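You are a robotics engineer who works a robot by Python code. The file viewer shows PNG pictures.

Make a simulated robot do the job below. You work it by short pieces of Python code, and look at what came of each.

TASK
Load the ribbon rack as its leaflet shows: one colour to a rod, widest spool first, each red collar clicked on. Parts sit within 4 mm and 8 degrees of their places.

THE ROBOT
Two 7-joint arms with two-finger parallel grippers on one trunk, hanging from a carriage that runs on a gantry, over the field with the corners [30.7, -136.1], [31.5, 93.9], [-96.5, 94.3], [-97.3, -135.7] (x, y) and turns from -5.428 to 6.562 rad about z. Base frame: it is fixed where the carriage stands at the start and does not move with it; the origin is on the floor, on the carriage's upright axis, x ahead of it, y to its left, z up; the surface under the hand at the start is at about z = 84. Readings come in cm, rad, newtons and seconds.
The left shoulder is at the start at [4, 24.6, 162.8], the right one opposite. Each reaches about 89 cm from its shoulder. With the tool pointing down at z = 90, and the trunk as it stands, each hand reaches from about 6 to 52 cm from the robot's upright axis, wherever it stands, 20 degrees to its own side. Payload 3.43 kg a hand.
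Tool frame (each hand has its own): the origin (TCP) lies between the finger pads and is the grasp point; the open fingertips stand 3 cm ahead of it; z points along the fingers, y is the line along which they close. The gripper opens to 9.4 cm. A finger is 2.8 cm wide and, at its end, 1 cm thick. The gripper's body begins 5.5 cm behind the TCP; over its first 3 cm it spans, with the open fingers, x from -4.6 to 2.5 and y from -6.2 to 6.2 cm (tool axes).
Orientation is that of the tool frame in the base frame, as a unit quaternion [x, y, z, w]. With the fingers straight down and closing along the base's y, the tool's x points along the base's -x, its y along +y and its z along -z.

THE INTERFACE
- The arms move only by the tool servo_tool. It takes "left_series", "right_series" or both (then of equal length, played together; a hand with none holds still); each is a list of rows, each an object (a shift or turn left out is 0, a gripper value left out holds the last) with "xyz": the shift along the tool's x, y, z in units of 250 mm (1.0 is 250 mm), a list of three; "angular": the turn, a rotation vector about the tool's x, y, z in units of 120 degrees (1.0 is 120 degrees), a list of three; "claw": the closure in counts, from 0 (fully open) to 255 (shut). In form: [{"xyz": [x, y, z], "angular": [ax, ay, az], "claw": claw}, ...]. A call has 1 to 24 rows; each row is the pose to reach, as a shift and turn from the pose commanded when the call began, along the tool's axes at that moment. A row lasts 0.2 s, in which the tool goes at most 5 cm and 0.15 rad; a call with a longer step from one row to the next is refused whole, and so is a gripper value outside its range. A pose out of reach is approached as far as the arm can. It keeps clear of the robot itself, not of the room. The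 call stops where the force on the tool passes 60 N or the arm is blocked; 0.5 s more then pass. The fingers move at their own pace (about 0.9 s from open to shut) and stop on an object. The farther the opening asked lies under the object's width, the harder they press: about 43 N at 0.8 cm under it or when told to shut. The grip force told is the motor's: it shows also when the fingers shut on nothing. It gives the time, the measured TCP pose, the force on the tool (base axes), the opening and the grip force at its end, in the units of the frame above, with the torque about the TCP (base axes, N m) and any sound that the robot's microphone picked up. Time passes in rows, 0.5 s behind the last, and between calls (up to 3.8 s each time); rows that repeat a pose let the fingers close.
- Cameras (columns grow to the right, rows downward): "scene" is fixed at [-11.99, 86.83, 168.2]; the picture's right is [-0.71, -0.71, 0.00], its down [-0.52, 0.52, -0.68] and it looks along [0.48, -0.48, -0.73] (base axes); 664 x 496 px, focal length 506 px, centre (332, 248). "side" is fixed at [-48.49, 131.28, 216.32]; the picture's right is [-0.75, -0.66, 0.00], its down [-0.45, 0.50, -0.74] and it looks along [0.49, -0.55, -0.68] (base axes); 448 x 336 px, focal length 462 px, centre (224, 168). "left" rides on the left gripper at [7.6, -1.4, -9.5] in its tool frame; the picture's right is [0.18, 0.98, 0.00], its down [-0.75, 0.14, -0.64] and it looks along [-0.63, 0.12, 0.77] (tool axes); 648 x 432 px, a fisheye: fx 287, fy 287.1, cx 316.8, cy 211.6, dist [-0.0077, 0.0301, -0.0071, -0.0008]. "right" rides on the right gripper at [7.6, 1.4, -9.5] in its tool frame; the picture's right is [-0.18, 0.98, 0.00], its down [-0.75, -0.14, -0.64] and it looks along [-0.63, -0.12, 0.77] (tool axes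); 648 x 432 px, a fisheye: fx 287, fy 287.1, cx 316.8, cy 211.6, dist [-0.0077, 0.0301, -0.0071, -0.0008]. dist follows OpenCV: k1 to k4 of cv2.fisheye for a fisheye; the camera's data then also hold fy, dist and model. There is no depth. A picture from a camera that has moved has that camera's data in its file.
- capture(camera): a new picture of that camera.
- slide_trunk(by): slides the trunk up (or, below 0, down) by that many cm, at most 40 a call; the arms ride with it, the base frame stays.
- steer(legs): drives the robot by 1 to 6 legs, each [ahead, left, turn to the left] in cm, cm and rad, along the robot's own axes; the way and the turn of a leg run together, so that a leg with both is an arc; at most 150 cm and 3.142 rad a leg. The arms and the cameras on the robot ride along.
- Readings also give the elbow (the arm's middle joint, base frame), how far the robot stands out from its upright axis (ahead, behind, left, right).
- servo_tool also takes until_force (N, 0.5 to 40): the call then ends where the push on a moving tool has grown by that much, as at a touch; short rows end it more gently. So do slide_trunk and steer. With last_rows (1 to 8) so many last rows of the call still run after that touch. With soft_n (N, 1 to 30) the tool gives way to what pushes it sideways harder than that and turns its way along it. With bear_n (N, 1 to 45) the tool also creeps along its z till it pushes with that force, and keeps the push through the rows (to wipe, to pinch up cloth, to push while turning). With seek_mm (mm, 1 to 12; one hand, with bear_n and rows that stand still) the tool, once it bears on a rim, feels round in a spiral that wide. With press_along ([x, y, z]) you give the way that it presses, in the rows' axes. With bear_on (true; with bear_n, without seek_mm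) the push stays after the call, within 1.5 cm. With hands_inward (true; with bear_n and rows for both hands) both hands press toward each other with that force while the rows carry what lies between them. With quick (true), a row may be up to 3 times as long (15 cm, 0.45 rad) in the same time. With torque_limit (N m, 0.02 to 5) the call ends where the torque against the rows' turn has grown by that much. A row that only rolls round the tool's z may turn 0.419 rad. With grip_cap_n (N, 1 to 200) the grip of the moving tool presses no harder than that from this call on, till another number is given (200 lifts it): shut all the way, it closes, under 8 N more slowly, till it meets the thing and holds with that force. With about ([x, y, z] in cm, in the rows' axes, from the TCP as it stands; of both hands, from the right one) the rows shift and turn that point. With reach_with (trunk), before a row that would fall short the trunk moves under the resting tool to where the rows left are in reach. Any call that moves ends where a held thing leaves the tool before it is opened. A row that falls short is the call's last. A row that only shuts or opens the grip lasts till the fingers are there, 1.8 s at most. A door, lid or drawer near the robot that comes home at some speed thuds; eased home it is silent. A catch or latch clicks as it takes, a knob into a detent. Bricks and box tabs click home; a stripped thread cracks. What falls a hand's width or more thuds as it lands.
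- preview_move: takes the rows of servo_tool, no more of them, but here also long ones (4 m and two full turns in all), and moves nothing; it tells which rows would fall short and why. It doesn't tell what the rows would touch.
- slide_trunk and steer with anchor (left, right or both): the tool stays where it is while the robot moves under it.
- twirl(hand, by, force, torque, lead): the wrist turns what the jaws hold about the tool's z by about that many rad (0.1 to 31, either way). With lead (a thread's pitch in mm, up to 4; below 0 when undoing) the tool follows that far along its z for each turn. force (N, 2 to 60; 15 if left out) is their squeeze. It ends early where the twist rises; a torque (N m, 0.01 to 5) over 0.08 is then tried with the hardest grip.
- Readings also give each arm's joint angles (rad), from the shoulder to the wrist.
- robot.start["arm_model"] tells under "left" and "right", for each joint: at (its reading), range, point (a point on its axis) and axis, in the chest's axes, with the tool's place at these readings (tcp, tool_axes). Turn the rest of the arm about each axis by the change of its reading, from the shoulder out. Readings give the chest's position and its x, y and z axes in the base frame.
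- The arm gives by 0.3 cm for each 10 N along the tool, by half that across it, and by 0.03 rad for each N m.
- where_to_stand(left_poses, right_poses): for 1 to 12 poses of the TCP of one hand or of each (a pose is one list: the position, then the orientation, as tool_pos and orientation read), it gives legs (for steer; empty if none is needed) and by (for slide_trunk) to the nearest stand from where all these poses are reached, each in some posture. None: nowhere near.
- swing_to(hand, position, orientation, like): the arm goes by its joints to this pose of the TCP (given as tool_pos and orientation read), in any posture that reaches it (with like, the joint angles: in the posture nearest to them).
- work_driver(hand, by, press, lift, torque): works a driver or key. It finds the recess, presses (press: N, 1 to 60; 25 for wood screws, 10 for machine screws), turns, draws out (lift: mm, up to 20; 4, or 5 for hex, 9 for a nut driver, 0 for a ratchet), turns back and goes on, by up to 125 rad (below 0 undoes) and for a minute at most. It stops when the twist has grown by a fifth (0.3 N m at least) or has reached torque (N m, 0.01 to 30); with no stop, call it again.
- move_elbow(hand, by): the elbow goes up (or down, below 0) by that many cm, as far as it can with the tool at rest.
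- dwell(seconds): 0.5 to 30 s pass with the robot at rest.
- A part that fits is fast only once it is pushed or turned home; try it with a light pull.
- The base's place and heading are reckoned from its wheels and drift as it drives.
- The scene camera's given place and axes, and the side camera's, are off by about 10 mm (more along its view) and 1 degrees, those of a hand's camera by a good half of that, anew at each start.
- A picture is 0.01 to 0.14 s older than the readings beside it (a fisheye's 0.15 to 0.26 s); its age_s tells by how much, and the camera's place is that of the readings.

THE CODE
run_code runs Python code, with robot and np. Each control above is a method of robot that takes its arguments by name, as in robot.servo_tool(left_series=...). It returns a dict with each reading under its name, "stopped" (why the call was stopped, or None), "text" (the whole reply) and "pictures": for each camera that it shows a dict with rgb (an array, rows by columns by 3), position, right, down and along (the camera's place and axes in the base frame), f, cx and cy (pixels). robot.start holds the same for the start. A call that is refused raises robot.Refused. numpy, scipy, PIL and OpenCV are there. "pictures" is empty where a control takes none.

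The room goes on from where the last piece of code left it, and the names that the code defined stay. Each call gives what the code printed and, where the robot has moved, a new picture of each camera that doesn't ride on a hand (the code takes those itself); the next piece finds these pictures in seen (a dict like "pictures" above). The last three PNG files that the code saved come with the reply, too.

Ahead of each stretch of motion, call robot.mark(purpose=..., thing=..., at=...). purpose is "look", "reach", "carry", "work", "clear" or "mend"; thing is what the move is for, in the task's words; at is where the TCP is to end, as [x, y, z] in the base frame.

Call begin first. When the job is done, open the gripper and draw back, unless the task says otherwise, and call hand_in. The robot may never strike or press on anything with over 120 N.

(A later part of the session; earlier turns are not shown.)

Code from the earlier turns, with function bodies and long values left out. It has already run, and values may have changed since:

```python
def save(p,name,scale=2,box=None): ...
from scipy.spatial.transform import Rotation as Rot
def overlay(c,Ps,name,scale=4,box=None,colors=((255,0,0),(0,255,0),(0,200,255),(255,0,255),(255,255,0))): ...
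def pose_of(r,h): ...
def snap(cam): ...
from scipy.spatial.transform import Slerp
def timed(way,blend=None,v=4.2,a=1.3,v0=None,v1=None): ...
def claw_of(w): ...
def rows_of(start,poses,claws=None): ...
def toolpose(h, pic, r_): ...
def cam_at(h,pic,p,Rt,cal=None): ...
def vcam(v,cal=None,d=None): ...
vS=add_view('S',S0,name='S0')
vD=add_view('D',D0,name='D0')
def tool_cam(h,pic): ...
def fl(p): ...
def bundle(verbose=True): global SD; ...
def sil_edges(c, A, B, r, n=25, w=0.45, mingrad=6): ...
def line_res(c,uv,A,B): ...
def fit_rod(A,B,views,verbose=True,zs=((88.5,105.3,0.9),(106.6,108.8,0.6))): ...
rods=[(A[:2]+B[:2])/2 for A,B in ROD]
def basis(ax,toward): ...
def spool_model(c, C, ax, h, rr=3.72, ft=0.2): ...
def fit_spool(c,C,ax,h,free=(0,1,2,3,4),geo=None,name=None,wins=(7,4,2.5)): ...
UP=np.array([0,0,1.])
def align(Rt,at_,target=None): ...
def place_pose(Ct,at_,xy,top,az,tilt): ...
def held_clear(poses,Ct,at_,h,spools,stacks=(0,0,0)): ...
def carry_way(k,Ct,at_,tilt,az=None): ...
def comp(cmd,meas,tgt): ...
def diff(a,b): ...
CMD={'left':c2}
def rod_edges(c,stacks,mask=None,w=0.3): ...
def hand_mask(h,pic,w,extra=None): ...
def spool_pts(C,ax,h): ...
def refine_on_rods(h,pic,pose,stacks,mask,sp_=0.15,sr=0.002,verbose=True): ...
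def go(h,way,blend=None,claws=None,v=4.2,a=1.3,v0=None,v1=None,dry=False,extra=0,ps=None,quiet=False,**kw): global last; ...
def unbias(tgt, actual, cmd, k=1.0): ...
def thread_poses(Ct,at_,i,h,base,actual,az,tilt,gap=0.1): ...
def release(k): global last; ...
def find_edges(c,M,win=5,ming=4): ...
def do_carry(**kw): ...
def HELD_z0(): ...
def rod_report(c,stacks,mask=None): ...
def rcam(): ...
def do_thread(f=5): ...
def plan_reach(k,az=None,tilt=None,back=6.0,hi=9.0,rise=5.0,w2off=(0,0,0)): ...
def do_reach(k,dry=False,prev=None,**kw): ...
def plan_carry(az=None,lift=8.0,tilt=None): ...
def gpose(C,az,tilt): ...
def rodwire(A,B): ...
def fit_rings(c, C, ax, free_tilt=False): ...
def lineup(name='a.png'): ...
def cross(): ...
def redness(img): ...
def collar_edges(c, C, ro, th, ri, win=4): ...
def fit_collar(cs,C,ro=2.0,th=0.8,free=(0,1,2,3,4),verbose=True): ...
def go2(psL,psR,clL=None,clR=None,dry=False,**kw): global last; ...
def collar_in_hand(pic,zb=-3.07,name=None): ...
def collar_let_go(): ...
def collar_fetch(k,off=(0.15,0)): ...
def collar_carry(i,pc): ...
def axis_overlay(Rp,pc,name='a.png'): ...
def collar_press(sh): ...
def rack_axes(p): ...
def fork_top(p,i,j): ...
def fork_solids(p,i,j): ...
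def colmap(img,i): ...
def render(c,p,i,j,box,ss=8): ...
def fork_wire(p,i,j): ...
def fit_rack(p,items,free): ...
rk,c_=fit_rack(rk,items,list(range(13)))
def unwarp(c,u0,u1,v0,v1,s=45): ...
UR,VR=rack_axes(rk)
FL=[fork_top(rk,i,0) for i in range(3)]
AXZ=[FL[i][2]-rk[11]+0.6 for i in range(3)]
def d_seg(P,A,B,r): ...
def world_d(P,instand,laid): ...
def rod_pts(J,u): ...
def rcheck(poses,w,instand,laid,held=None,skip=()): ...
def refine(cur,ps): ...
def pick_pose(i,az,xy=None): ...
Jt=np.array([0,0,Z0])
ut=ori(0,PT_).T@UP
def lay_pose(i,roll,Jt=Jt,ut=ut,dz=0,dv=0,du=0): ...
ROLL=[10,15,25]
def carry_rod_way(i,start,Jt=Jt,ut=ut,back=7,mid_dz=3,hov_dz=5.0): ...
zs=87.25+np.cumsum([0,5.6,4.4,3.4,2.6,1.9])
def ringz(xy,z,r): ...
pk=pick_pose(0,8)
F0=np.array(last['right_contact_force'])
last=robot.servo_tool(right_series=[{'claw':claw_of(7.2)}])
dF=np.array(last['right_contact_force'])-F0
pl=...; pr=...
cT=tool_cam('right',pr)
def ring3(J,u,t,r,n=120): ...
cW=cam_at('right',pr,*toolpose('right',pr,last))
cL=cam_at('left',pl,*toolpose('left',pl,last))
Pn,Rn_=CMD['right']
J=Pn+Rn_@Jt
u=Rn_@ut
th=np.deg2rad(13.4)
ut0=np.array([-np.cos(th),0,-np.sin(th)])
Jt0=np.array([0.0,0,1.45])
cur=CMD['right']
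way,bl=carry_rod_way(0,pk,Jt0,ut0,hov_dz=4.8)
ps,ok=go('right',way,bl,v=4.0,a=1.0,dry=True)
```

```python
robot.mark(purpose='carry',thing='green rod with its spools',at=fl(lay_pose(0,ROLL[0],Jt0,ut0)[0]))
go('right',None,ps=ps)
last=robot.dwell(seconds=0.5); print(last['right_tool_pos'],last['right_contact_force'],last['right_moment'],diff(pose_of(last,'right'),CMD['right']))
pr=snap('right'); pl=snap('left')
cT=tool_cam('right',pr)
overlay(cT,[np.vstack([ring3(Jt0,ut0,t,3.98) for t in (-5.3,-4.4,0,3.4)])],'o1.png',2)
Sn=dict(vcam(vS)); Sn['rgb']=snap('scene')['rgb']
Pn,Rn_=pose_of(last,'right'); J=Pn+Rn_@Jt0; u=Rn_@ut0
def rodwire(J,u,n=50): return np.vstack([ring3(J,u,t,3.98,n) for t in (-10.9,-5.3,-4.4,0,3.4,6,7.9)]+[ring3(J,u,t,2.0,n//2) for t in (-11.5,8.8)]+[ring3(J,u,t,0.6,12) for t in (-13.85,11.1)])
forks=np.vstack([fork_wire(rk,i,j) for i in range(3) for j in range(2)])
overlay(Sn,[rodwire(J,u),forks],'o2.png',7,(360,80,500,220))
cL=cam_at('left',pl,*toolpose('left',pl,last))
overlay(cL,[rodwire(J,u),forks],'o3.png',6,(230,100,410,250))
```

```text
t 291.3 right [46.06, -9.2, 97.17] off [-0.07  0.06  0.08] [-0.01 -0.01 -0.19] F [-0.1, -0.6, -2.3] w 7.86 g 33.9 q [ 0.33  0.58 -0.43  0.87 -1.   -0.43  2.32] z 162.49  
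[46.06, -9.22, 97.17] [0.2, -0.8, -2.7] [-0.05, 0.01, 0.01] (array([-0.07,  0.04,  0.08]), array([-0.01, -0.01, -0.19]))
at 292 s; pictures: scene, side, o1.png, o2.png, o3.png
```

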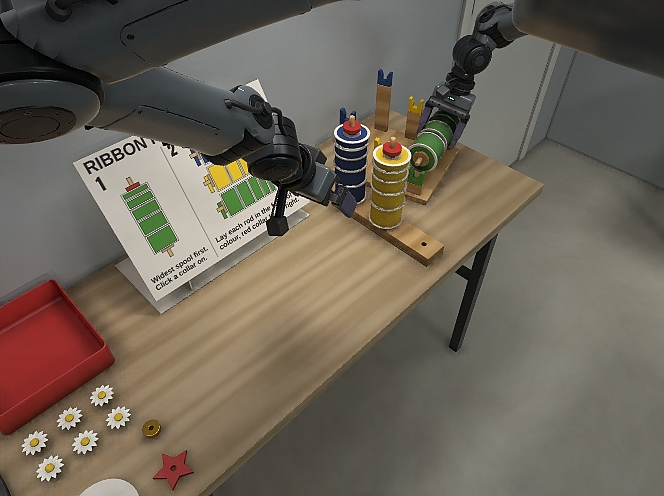

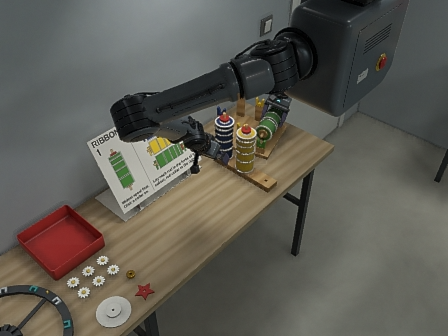

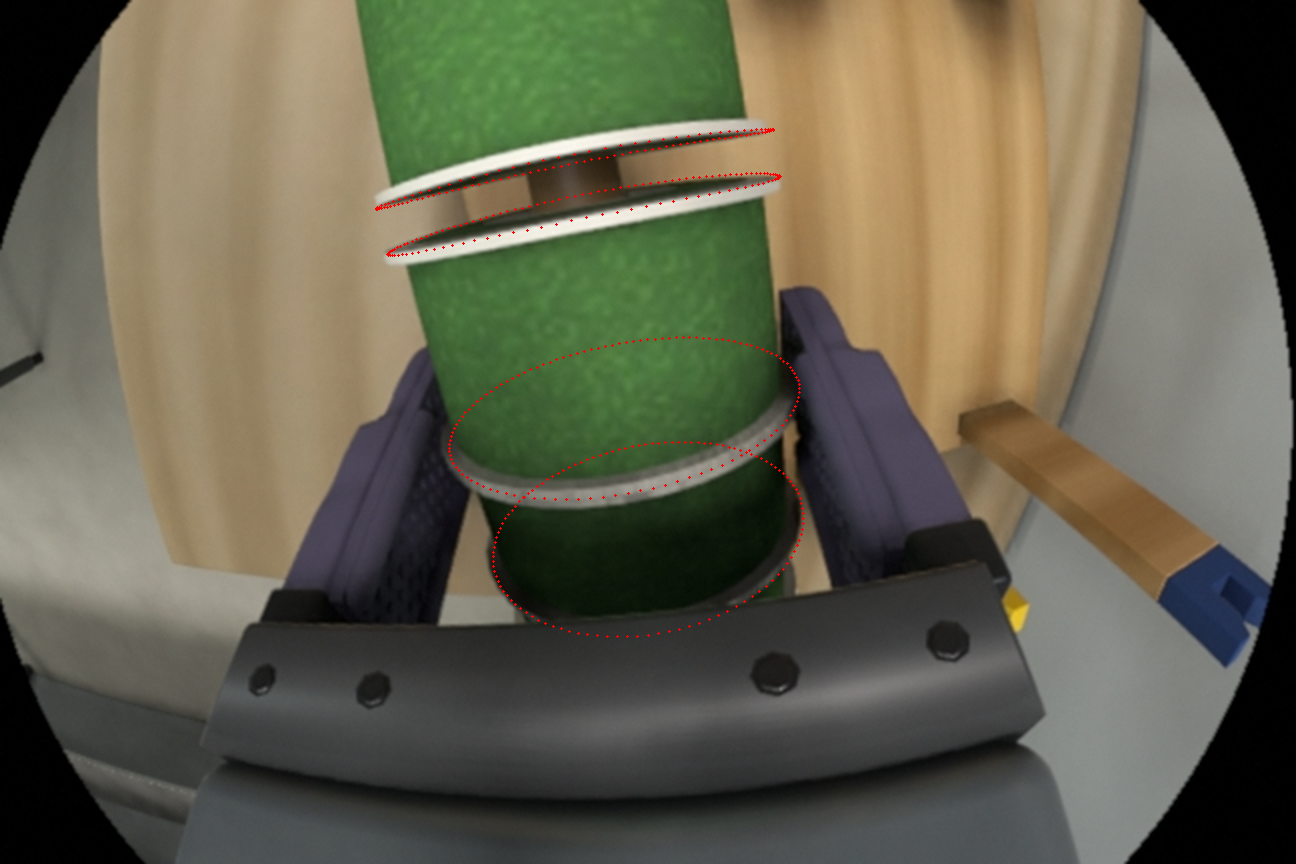

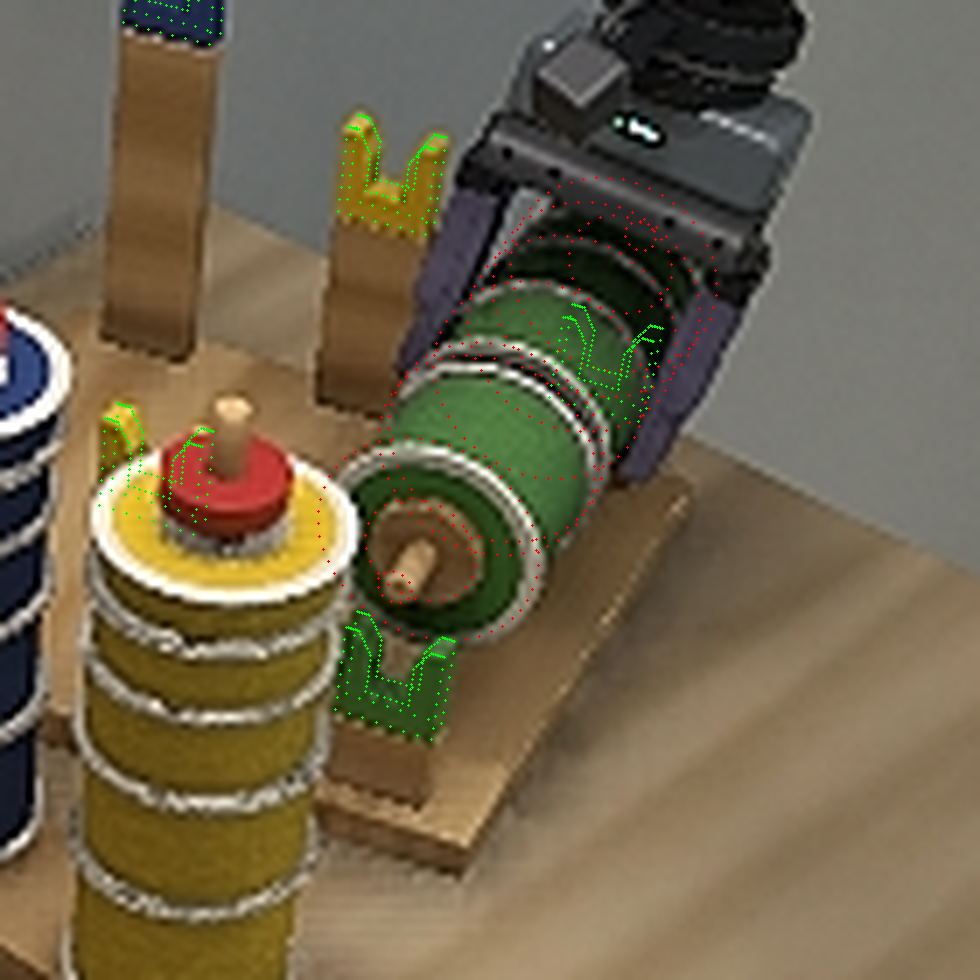

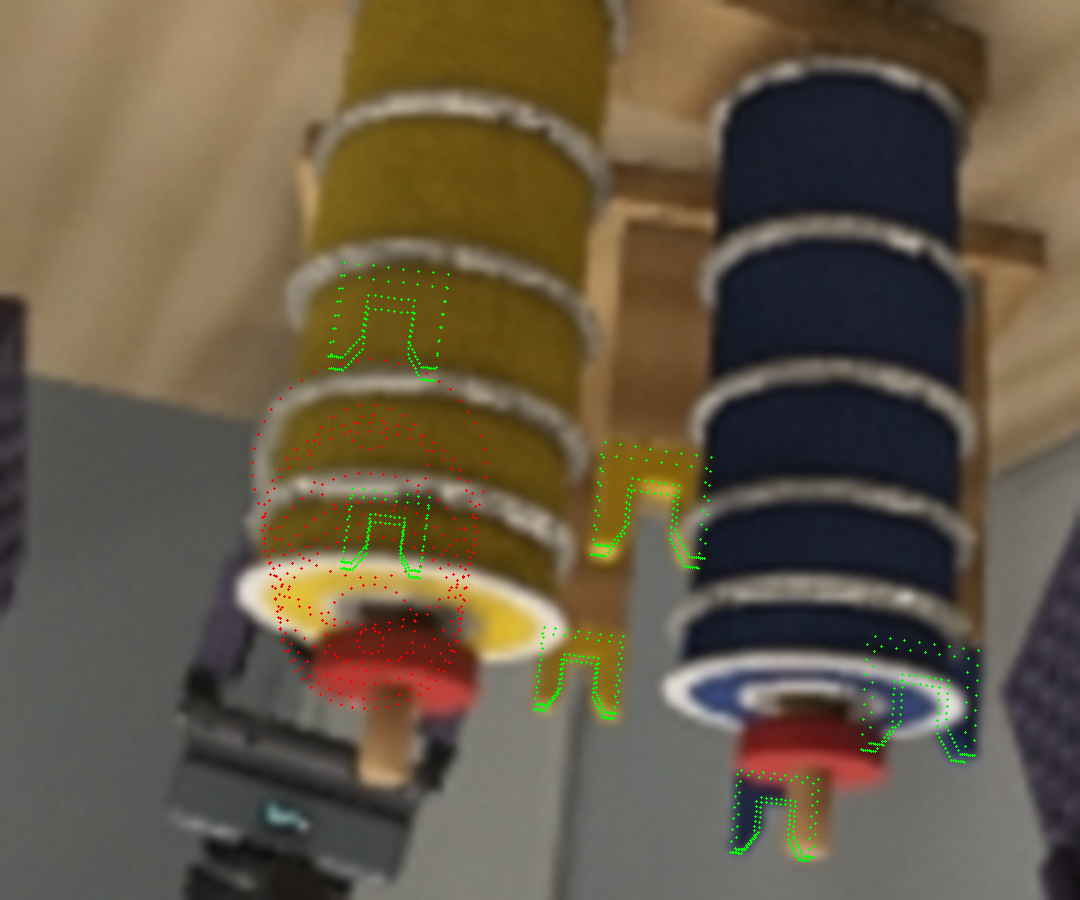

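```python
def lower_rod(i,Jt_,ut_,dv=0,du=0,dz=-0.35,f=4):
    tgt=lay_pose(i,ROLL[i],Jt_,ut_,dz=dz,dv=dv,du=du); cur=CMD['right']; D=cur[0][2]-tgt[0][2]
    fr=np.r_[np.arange(0.5,D-0.9,0.5),np.linspace(D-0.75,D,4)]/D
    ps=[(cur[0]+(tgt[0]-cur[0])*[min(1,3*s),min(1,3*s),s],tgt[1]) for s in fr]
    go('right',None,ps=ps,until_force=f)
    m=pose_of(last,'right')
    if last['stopped']: CMD['right']=(np.r_[tgt[0][:2],m[0][2]-0.08],tgt[1])
    J=m[0]+m[1]@Jt_; print('axis above rest height',round(J[2]-AXZ[i],2),'moment',last['right_moment'])
lower_rod(0,Jt0,ut0)
pr=snap('right'); cT=tool_cam('right',pr)
overlay(cT,[np.vstack([ring3(Jt0,ut0,t,3.98) for t in (-5.3,-4.4,0,3.4)])],'o1.png',2)
Sn=dict(vcam(vS)); Sn['rgb']=snap('scene')['rgb']; save(Sn,'o2.png',7,(360,80,500,220))
```

```text
t 293.5 right [46.0, -9.22, 95.34] off [-0.13  0.04  3.4 ] [-0.07 -0.11 -0.21] F [-0.3, 0.9, -1.8] w 7.86 g 34.1 q [ 0.36  0.55 -0.45  0.76 -0.95 -0.4   2.25] z 162.48 stopped in row 6 (right hand): the force on the tool changed by as much as was asked; the commanded pose now lies on the row's line, as far along as the tool got ["stopped in row 6 (right hand): the force on the tool changed by as much as was asked; the commanded pose now lies on the row's line, as far along as the tool got"]
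axis above rest height 3.05 moment [-0.08, -0.02, 0.04]
at 293 s; pictures: scene, side, o1.png, o2.png
```

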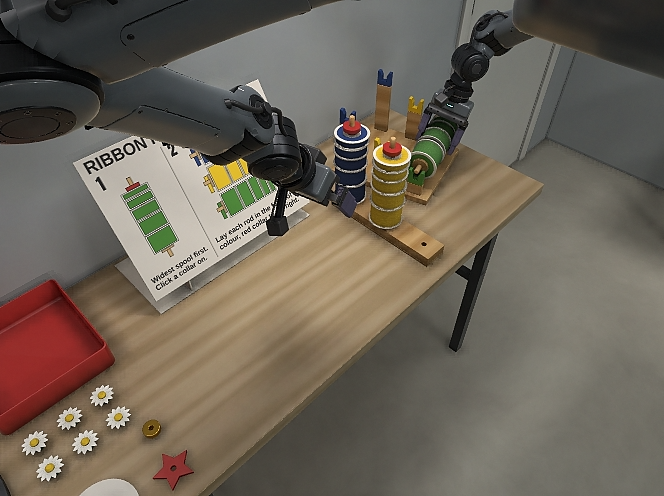

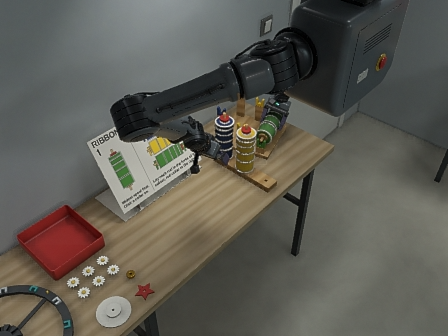

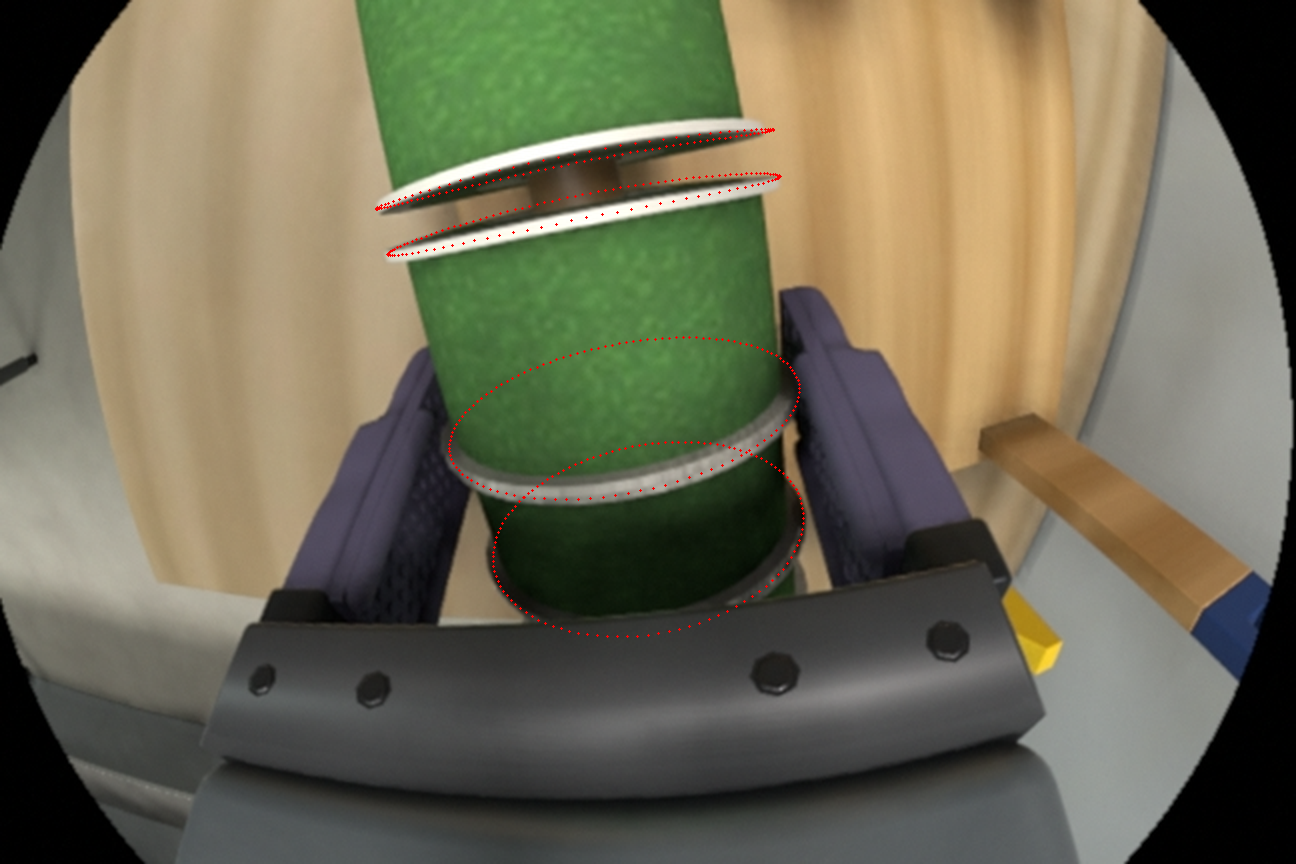

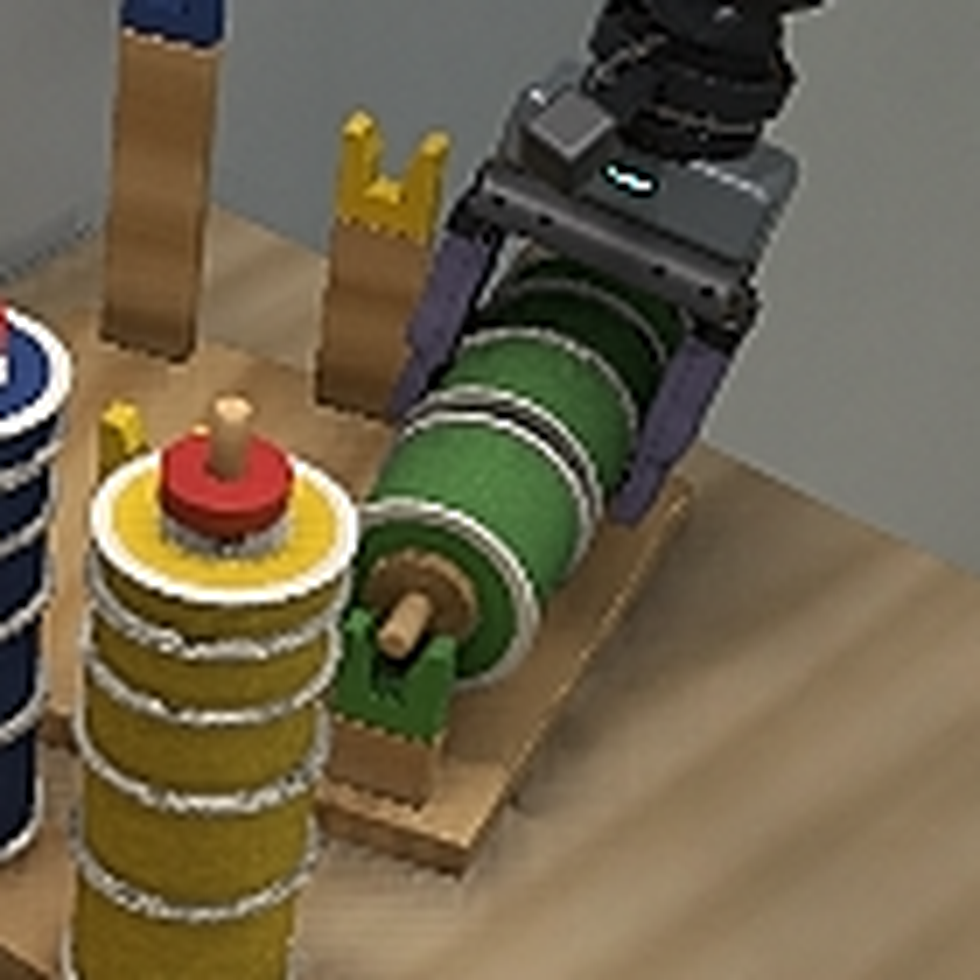

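```python
cW=cam_at('right',pr,*toolpose('right',pr,last))
overlay(cW,[forks],'o1.png',6,(470,190,648,360))
Pn,Rn_=pose_of(last,'right'); J=Pn+Rn_@Jt0; u=Rn_@ut0; u2=u+UP*0.035; u2/=np.linalg.norm(u2)
A0=np.r_[FL[0][:2],AXZ[0]]; print('junction along',(J-A0)@VR,'across',(J-A0)@UR)
overlay(Sn,[np.vstack([ring3(J,u2,t,3.98,80) for t in (-10.9,-5.3,-4.4,0)]+[ring3(J,u2,t,2.0,40) for t in (-11.5,)]+[ring3(J,u2,t,0.6,20) for t in (-13.85,)]),forks],'o2.png',14,(400,125,465,195))
Dn=dict(vcam(vD)); Dn['rgb']=snap('side')['rgb']; overlay(Dn,[forks],'o3.png',10,(225,85,305,165))
```

```text
junction along 12.305104317741465 across -0.10823108996283545
at 293 s; pictures: o1.png, o2.png, o3.png
```

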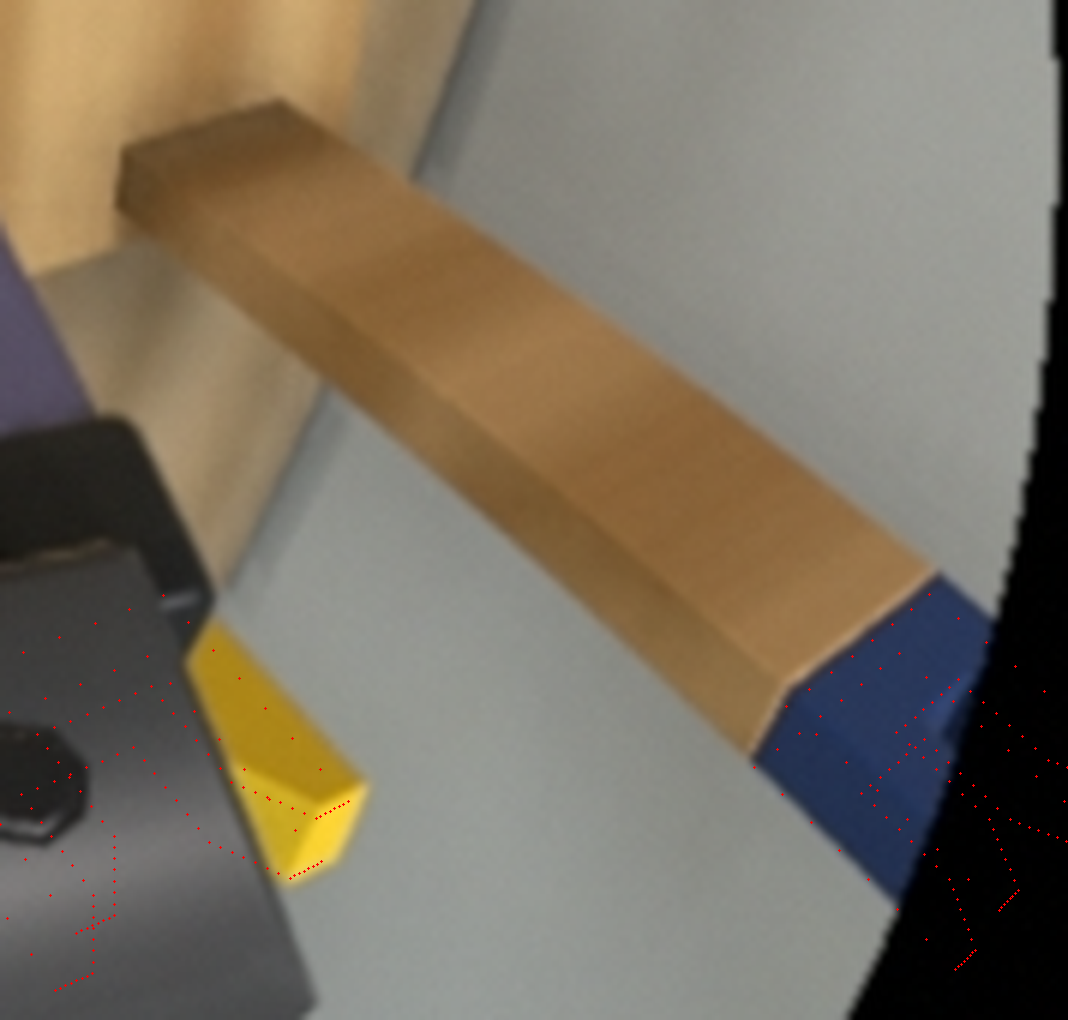

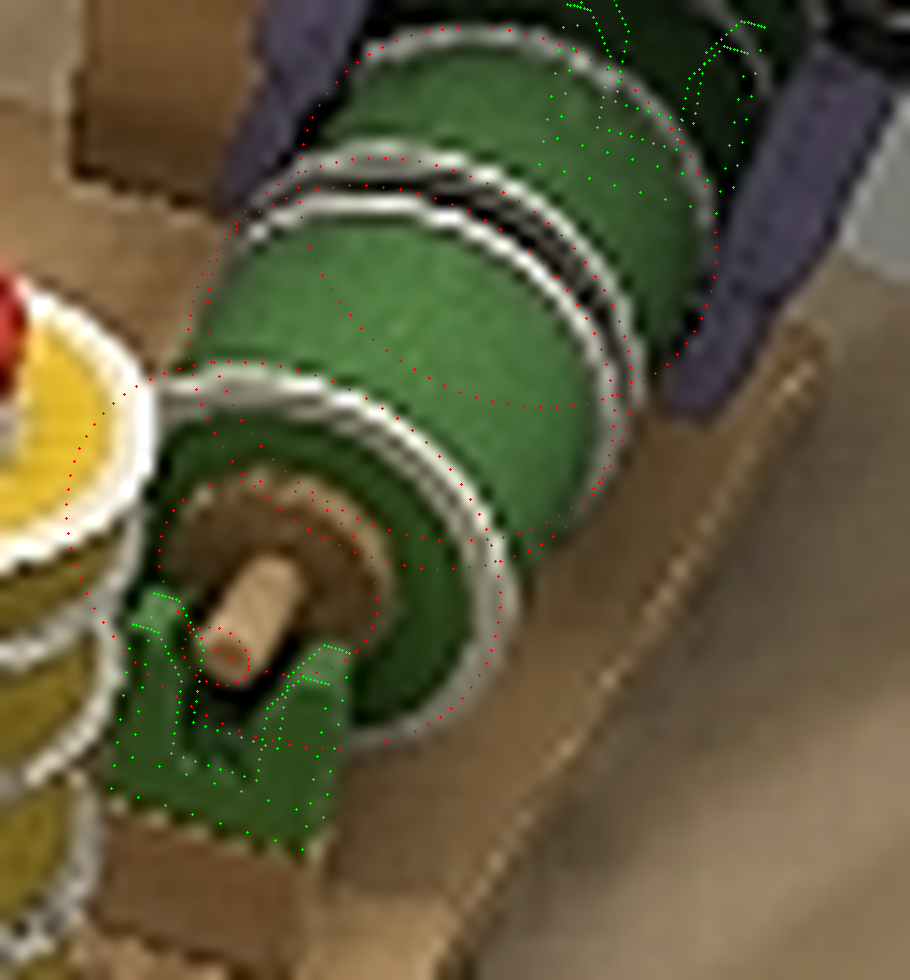

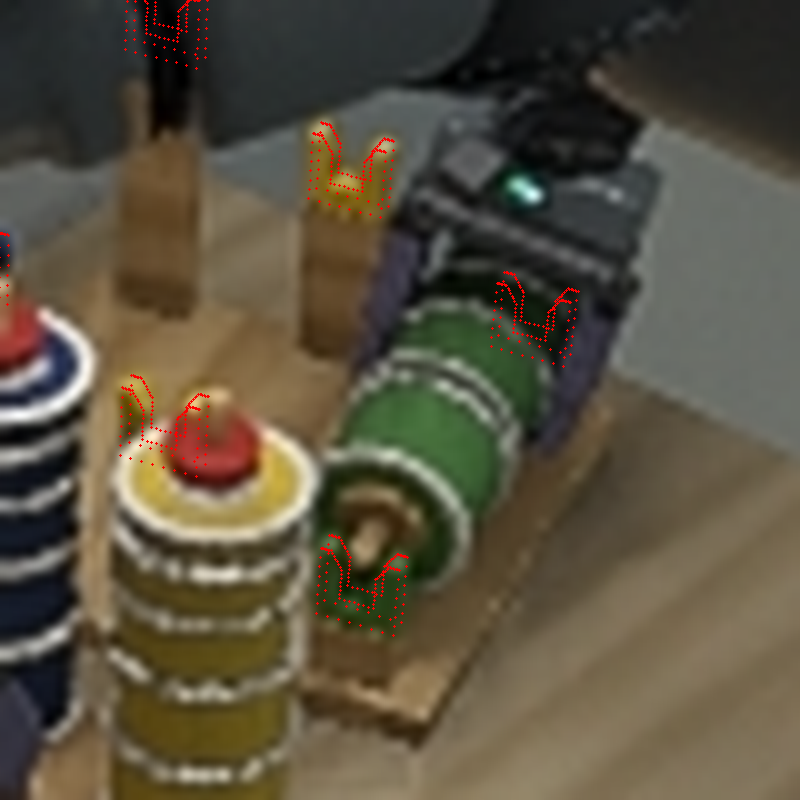

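```python
def LP(i,Jt_,ut_,dz,dv,du=0.12): return lay_pose(i,ROLL[i],Jt_,ut_,dz=dz,dv=dv,du=du)
ps=[LP(0,Jt0,ut0,dz,dv) for dz,dv in [(3.08,-0.3),(3.05,-0.6),(2.75,-0.7),(2.3,-0.7),(1.8,-0.68),(1.3,-0.6),(0.85,-0.52),(0.45,-0.5),(0.15,-0.5),(-0.1,-0.5),(-0.35,-0.5)]]
robot.mark(purpose='carry',thing='green rod with its spools',at=fl(LP(0,Jt0,ut0,0,-0.5)[0]))
def run_lower(i,ps,Jt_,ut_,f=5):
    go('right',None,ps=ps,until_force=f)
    m=pose_of(last,'right'); J=m[0]+m[1]@Jt_; A0=np.r_[FL[i][:2],AXZ[i]]
    if last['stopped']: CMD['right']=(m[0],ps[-1][1])
    print('axis above rest',round(J[2]-AXZ[i],2),'along',round((J-A0)@VR,2),'across',round((J-A0)@UR,2),'moment',last['right_moment'])
run_lower(0,ps,Jt0,ut0)
pr=snap('right'); cT=tool_cam('right',pr)
overlay(cT,[np.vstack([ring3(Jt0,ut0,t,3.98) for t in (-5.3,-4.4,0,3.4)])],'o1.png',2)
Sn=dict(vcam(vS)); Sn['rgb']=snap('scene')['rgb']; save(Sn,'o2.png',7,(360,80,500,220))
```

```text
t 296.4 right [46.14, -8.86, 92.34] off [ 0.04 -0.11  0.4 ] [-0.01 -0.01 -0.19] F [0.1, 0.2, -0.8] w 7.86 g 33.9 q [ 0.44  0.47 -0.49  0.53 -0.88 -0.33  2.12] z 162.49 stopped in row 11 (right hand): the force on the tool changed by as much as was asked; the commanded pose now lies on the row's line, as far along as the tool got ["stopped in row 11 (right hand): the force on the tool changed by as much as was asked; the commanded pose now lies on the row's line, as far along as the tool got"]
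axis above rest 0.05 along 12.0 across 0.13 moment [-0.02, 0.0, -0.02]
at 296 s; pictures: scene, side, o1.png, o2.png
```

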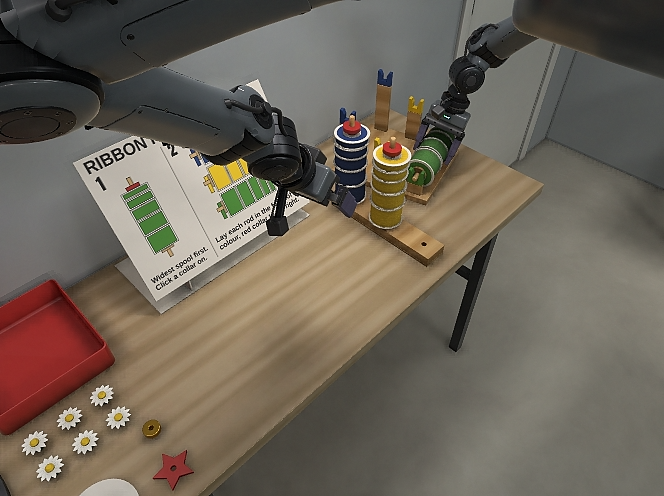

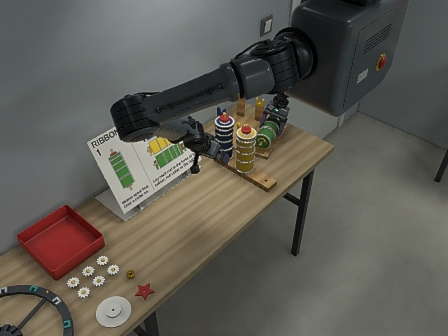

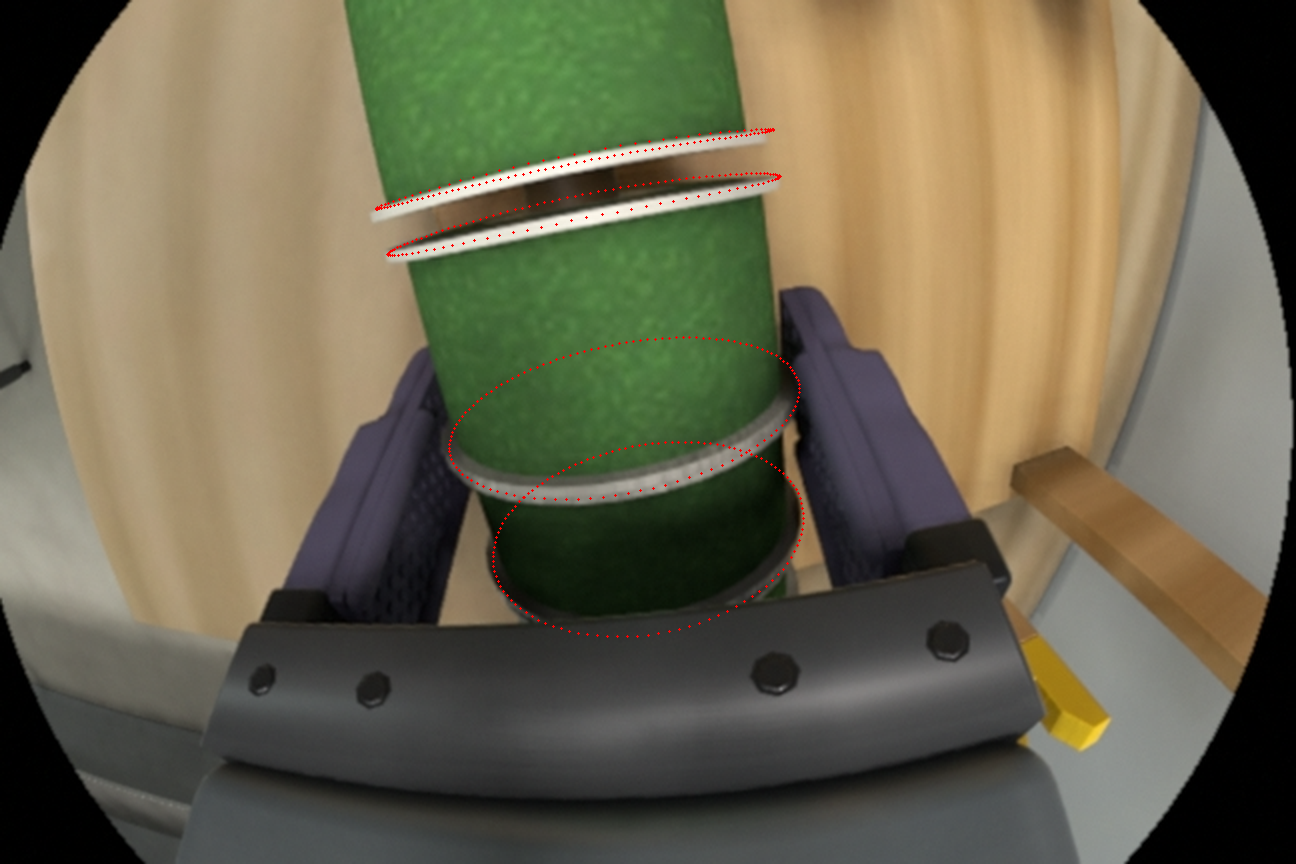

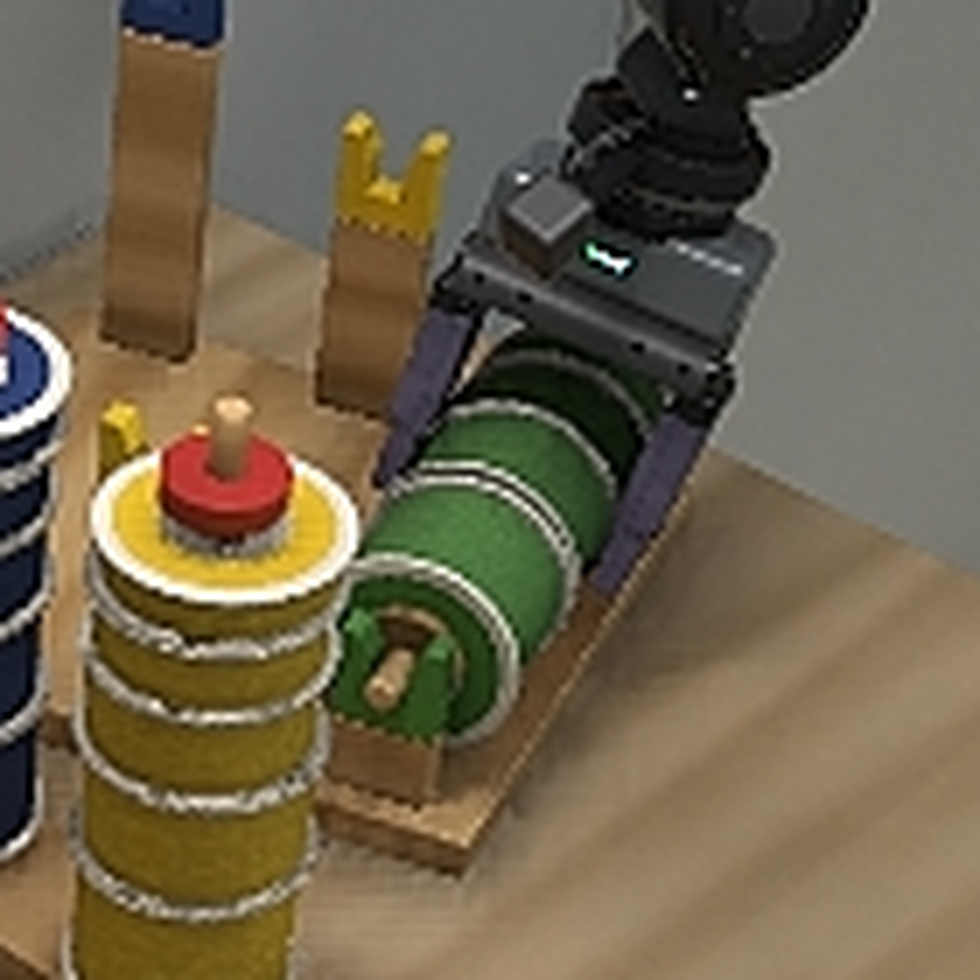

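```python
cur=CMD['right']; rel=(cur[0]-VR*0.35,cur[1])
def back_way(rel,pre,out=7.0,mid=None,f=0.6):
    Rm=Slerp([0,1],Rot.from_matrix([rel[1],pre[1]]))
    w1=(rel[0]-rel[1][:,2]*out,rel[1])
    w2=(np.array(mid,float),Rm(f).as_matrix())
    return [w1,w2,pre],[2.5,8]
def fullcheck(i,az,ps_prefix):
    pk=pick_pose(i,az); w_,b_=carry_rod_way(i,pk)
    return robot.preview_move(right_series=rows_of(CMD['right'],ps_prefix+[pk]+w_+[lay_pose(i,ROLL[i])]))['text']
pk=pick_pose(1,8); pre=(pk[0]-pk[1][:,2]*8.5,pk[1])
for mid,f in [((31,3,104),0.65),((33,2,104),0.55),((30,6,103),0.75)]:
    way,bl=back_way(rel,pre,mid=mid,f=f)
    ps=timed([rel]+way,bl,4.2,1.3)
    _,ok=go('right',None,ps=[rel,rel]+ps,dry=True)
    print(mid,len(ps),rcheck(refine(rel,ps)[5:],9.4,[1,2],[0]),fullcheck(1,8,[rel]+ps[1::2]))
```

```text
22 rows; every row is in reach
(31, 3, 104) 20 [(2.4, 'h:stack1', 25), (2.5, 'h:laid0', 0), (7.3, 'h:fork11', 0), (7.6, 'h:fork00', 9)] every row is in reach
22 rows; every row is in reach
(33, 2, 104) 20 [(1.4, 'h:stack1', 24), (2.5, 'h:laid0', 0), (7.3, 'h:fork11', 0), (7.6, 'h:stand', 34)] every row is in reach
22 rows; every row is in reach
(30, 6, 103) 20 [(2.5, 'h:laid0', 0), (3.0, 'h:stack1', 27), (6.9, 'h:fork00', 10), (7.3, 'h:fork11', 0)] every row is in reach
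at 296 s; pictures: scene, side
```

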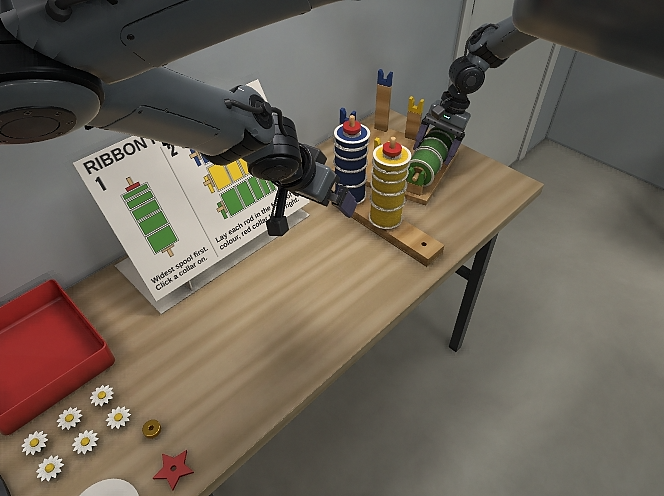

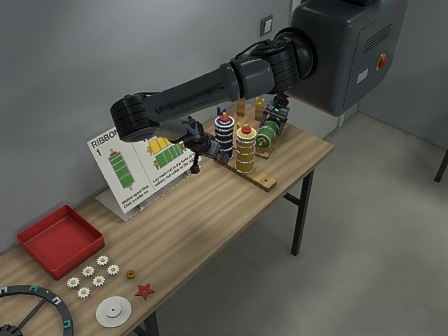

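```python
robot.mark(purpose='clear',thing='green rod with its spools',at=fl(way[0][0]))
go('right',None,ps=[rel,rel],claws={1:0})
pr=snap('right'); cT=tool_cam('right',pr)
overlay(cT,[np.vstack([ring3(Jt0,ut0,t,3.98) for t in (-5.3,-4.4,0,3.4)])],'o1.png',1.5)
if last['right_width']>9.2:
    robot.mark(purpose='reach',thing='yellow rod with its spools',at=fl(pre[0]))
    go('right',None,ps=ps)
    last=robot.dwell(seconds=0.5)
    pr=snap('right'); cR=cam_at('right',pr,*toolpose('right',pr,last))
    overlay(cR,[np.vstack([ringz(rods[1],z,3.98) for z in zs]),forks],'o2.png',2)
    save(pr,'r.png',6,(0,20,220,200))
```

```text
t 297.0 right [45.91, -8.56, 92.31] off [-0.13 -0.04 -0.03] [-0.01 -0.01 -0.19] F [0.5, 0.2, 0.2] w 9.36 g 0.0 q [ 0.43  0.47 -0.49  0.55 -0.87 -0.34  2.13] z 162.49  
t 301.8 right [31.39, 15.1, 99.73] off [-0.06  0.12  0.08] [ 0.03  0.08 -0.41] F [-0.6, -0.6, 0.5] w 9.36 g 0.0 q [-0.18  0.31 -1.2   1.12  1.09  0.2   0.68] z 162.51
at 302 s; pictures: scene, side, o1.png, o2.png, r.png
```

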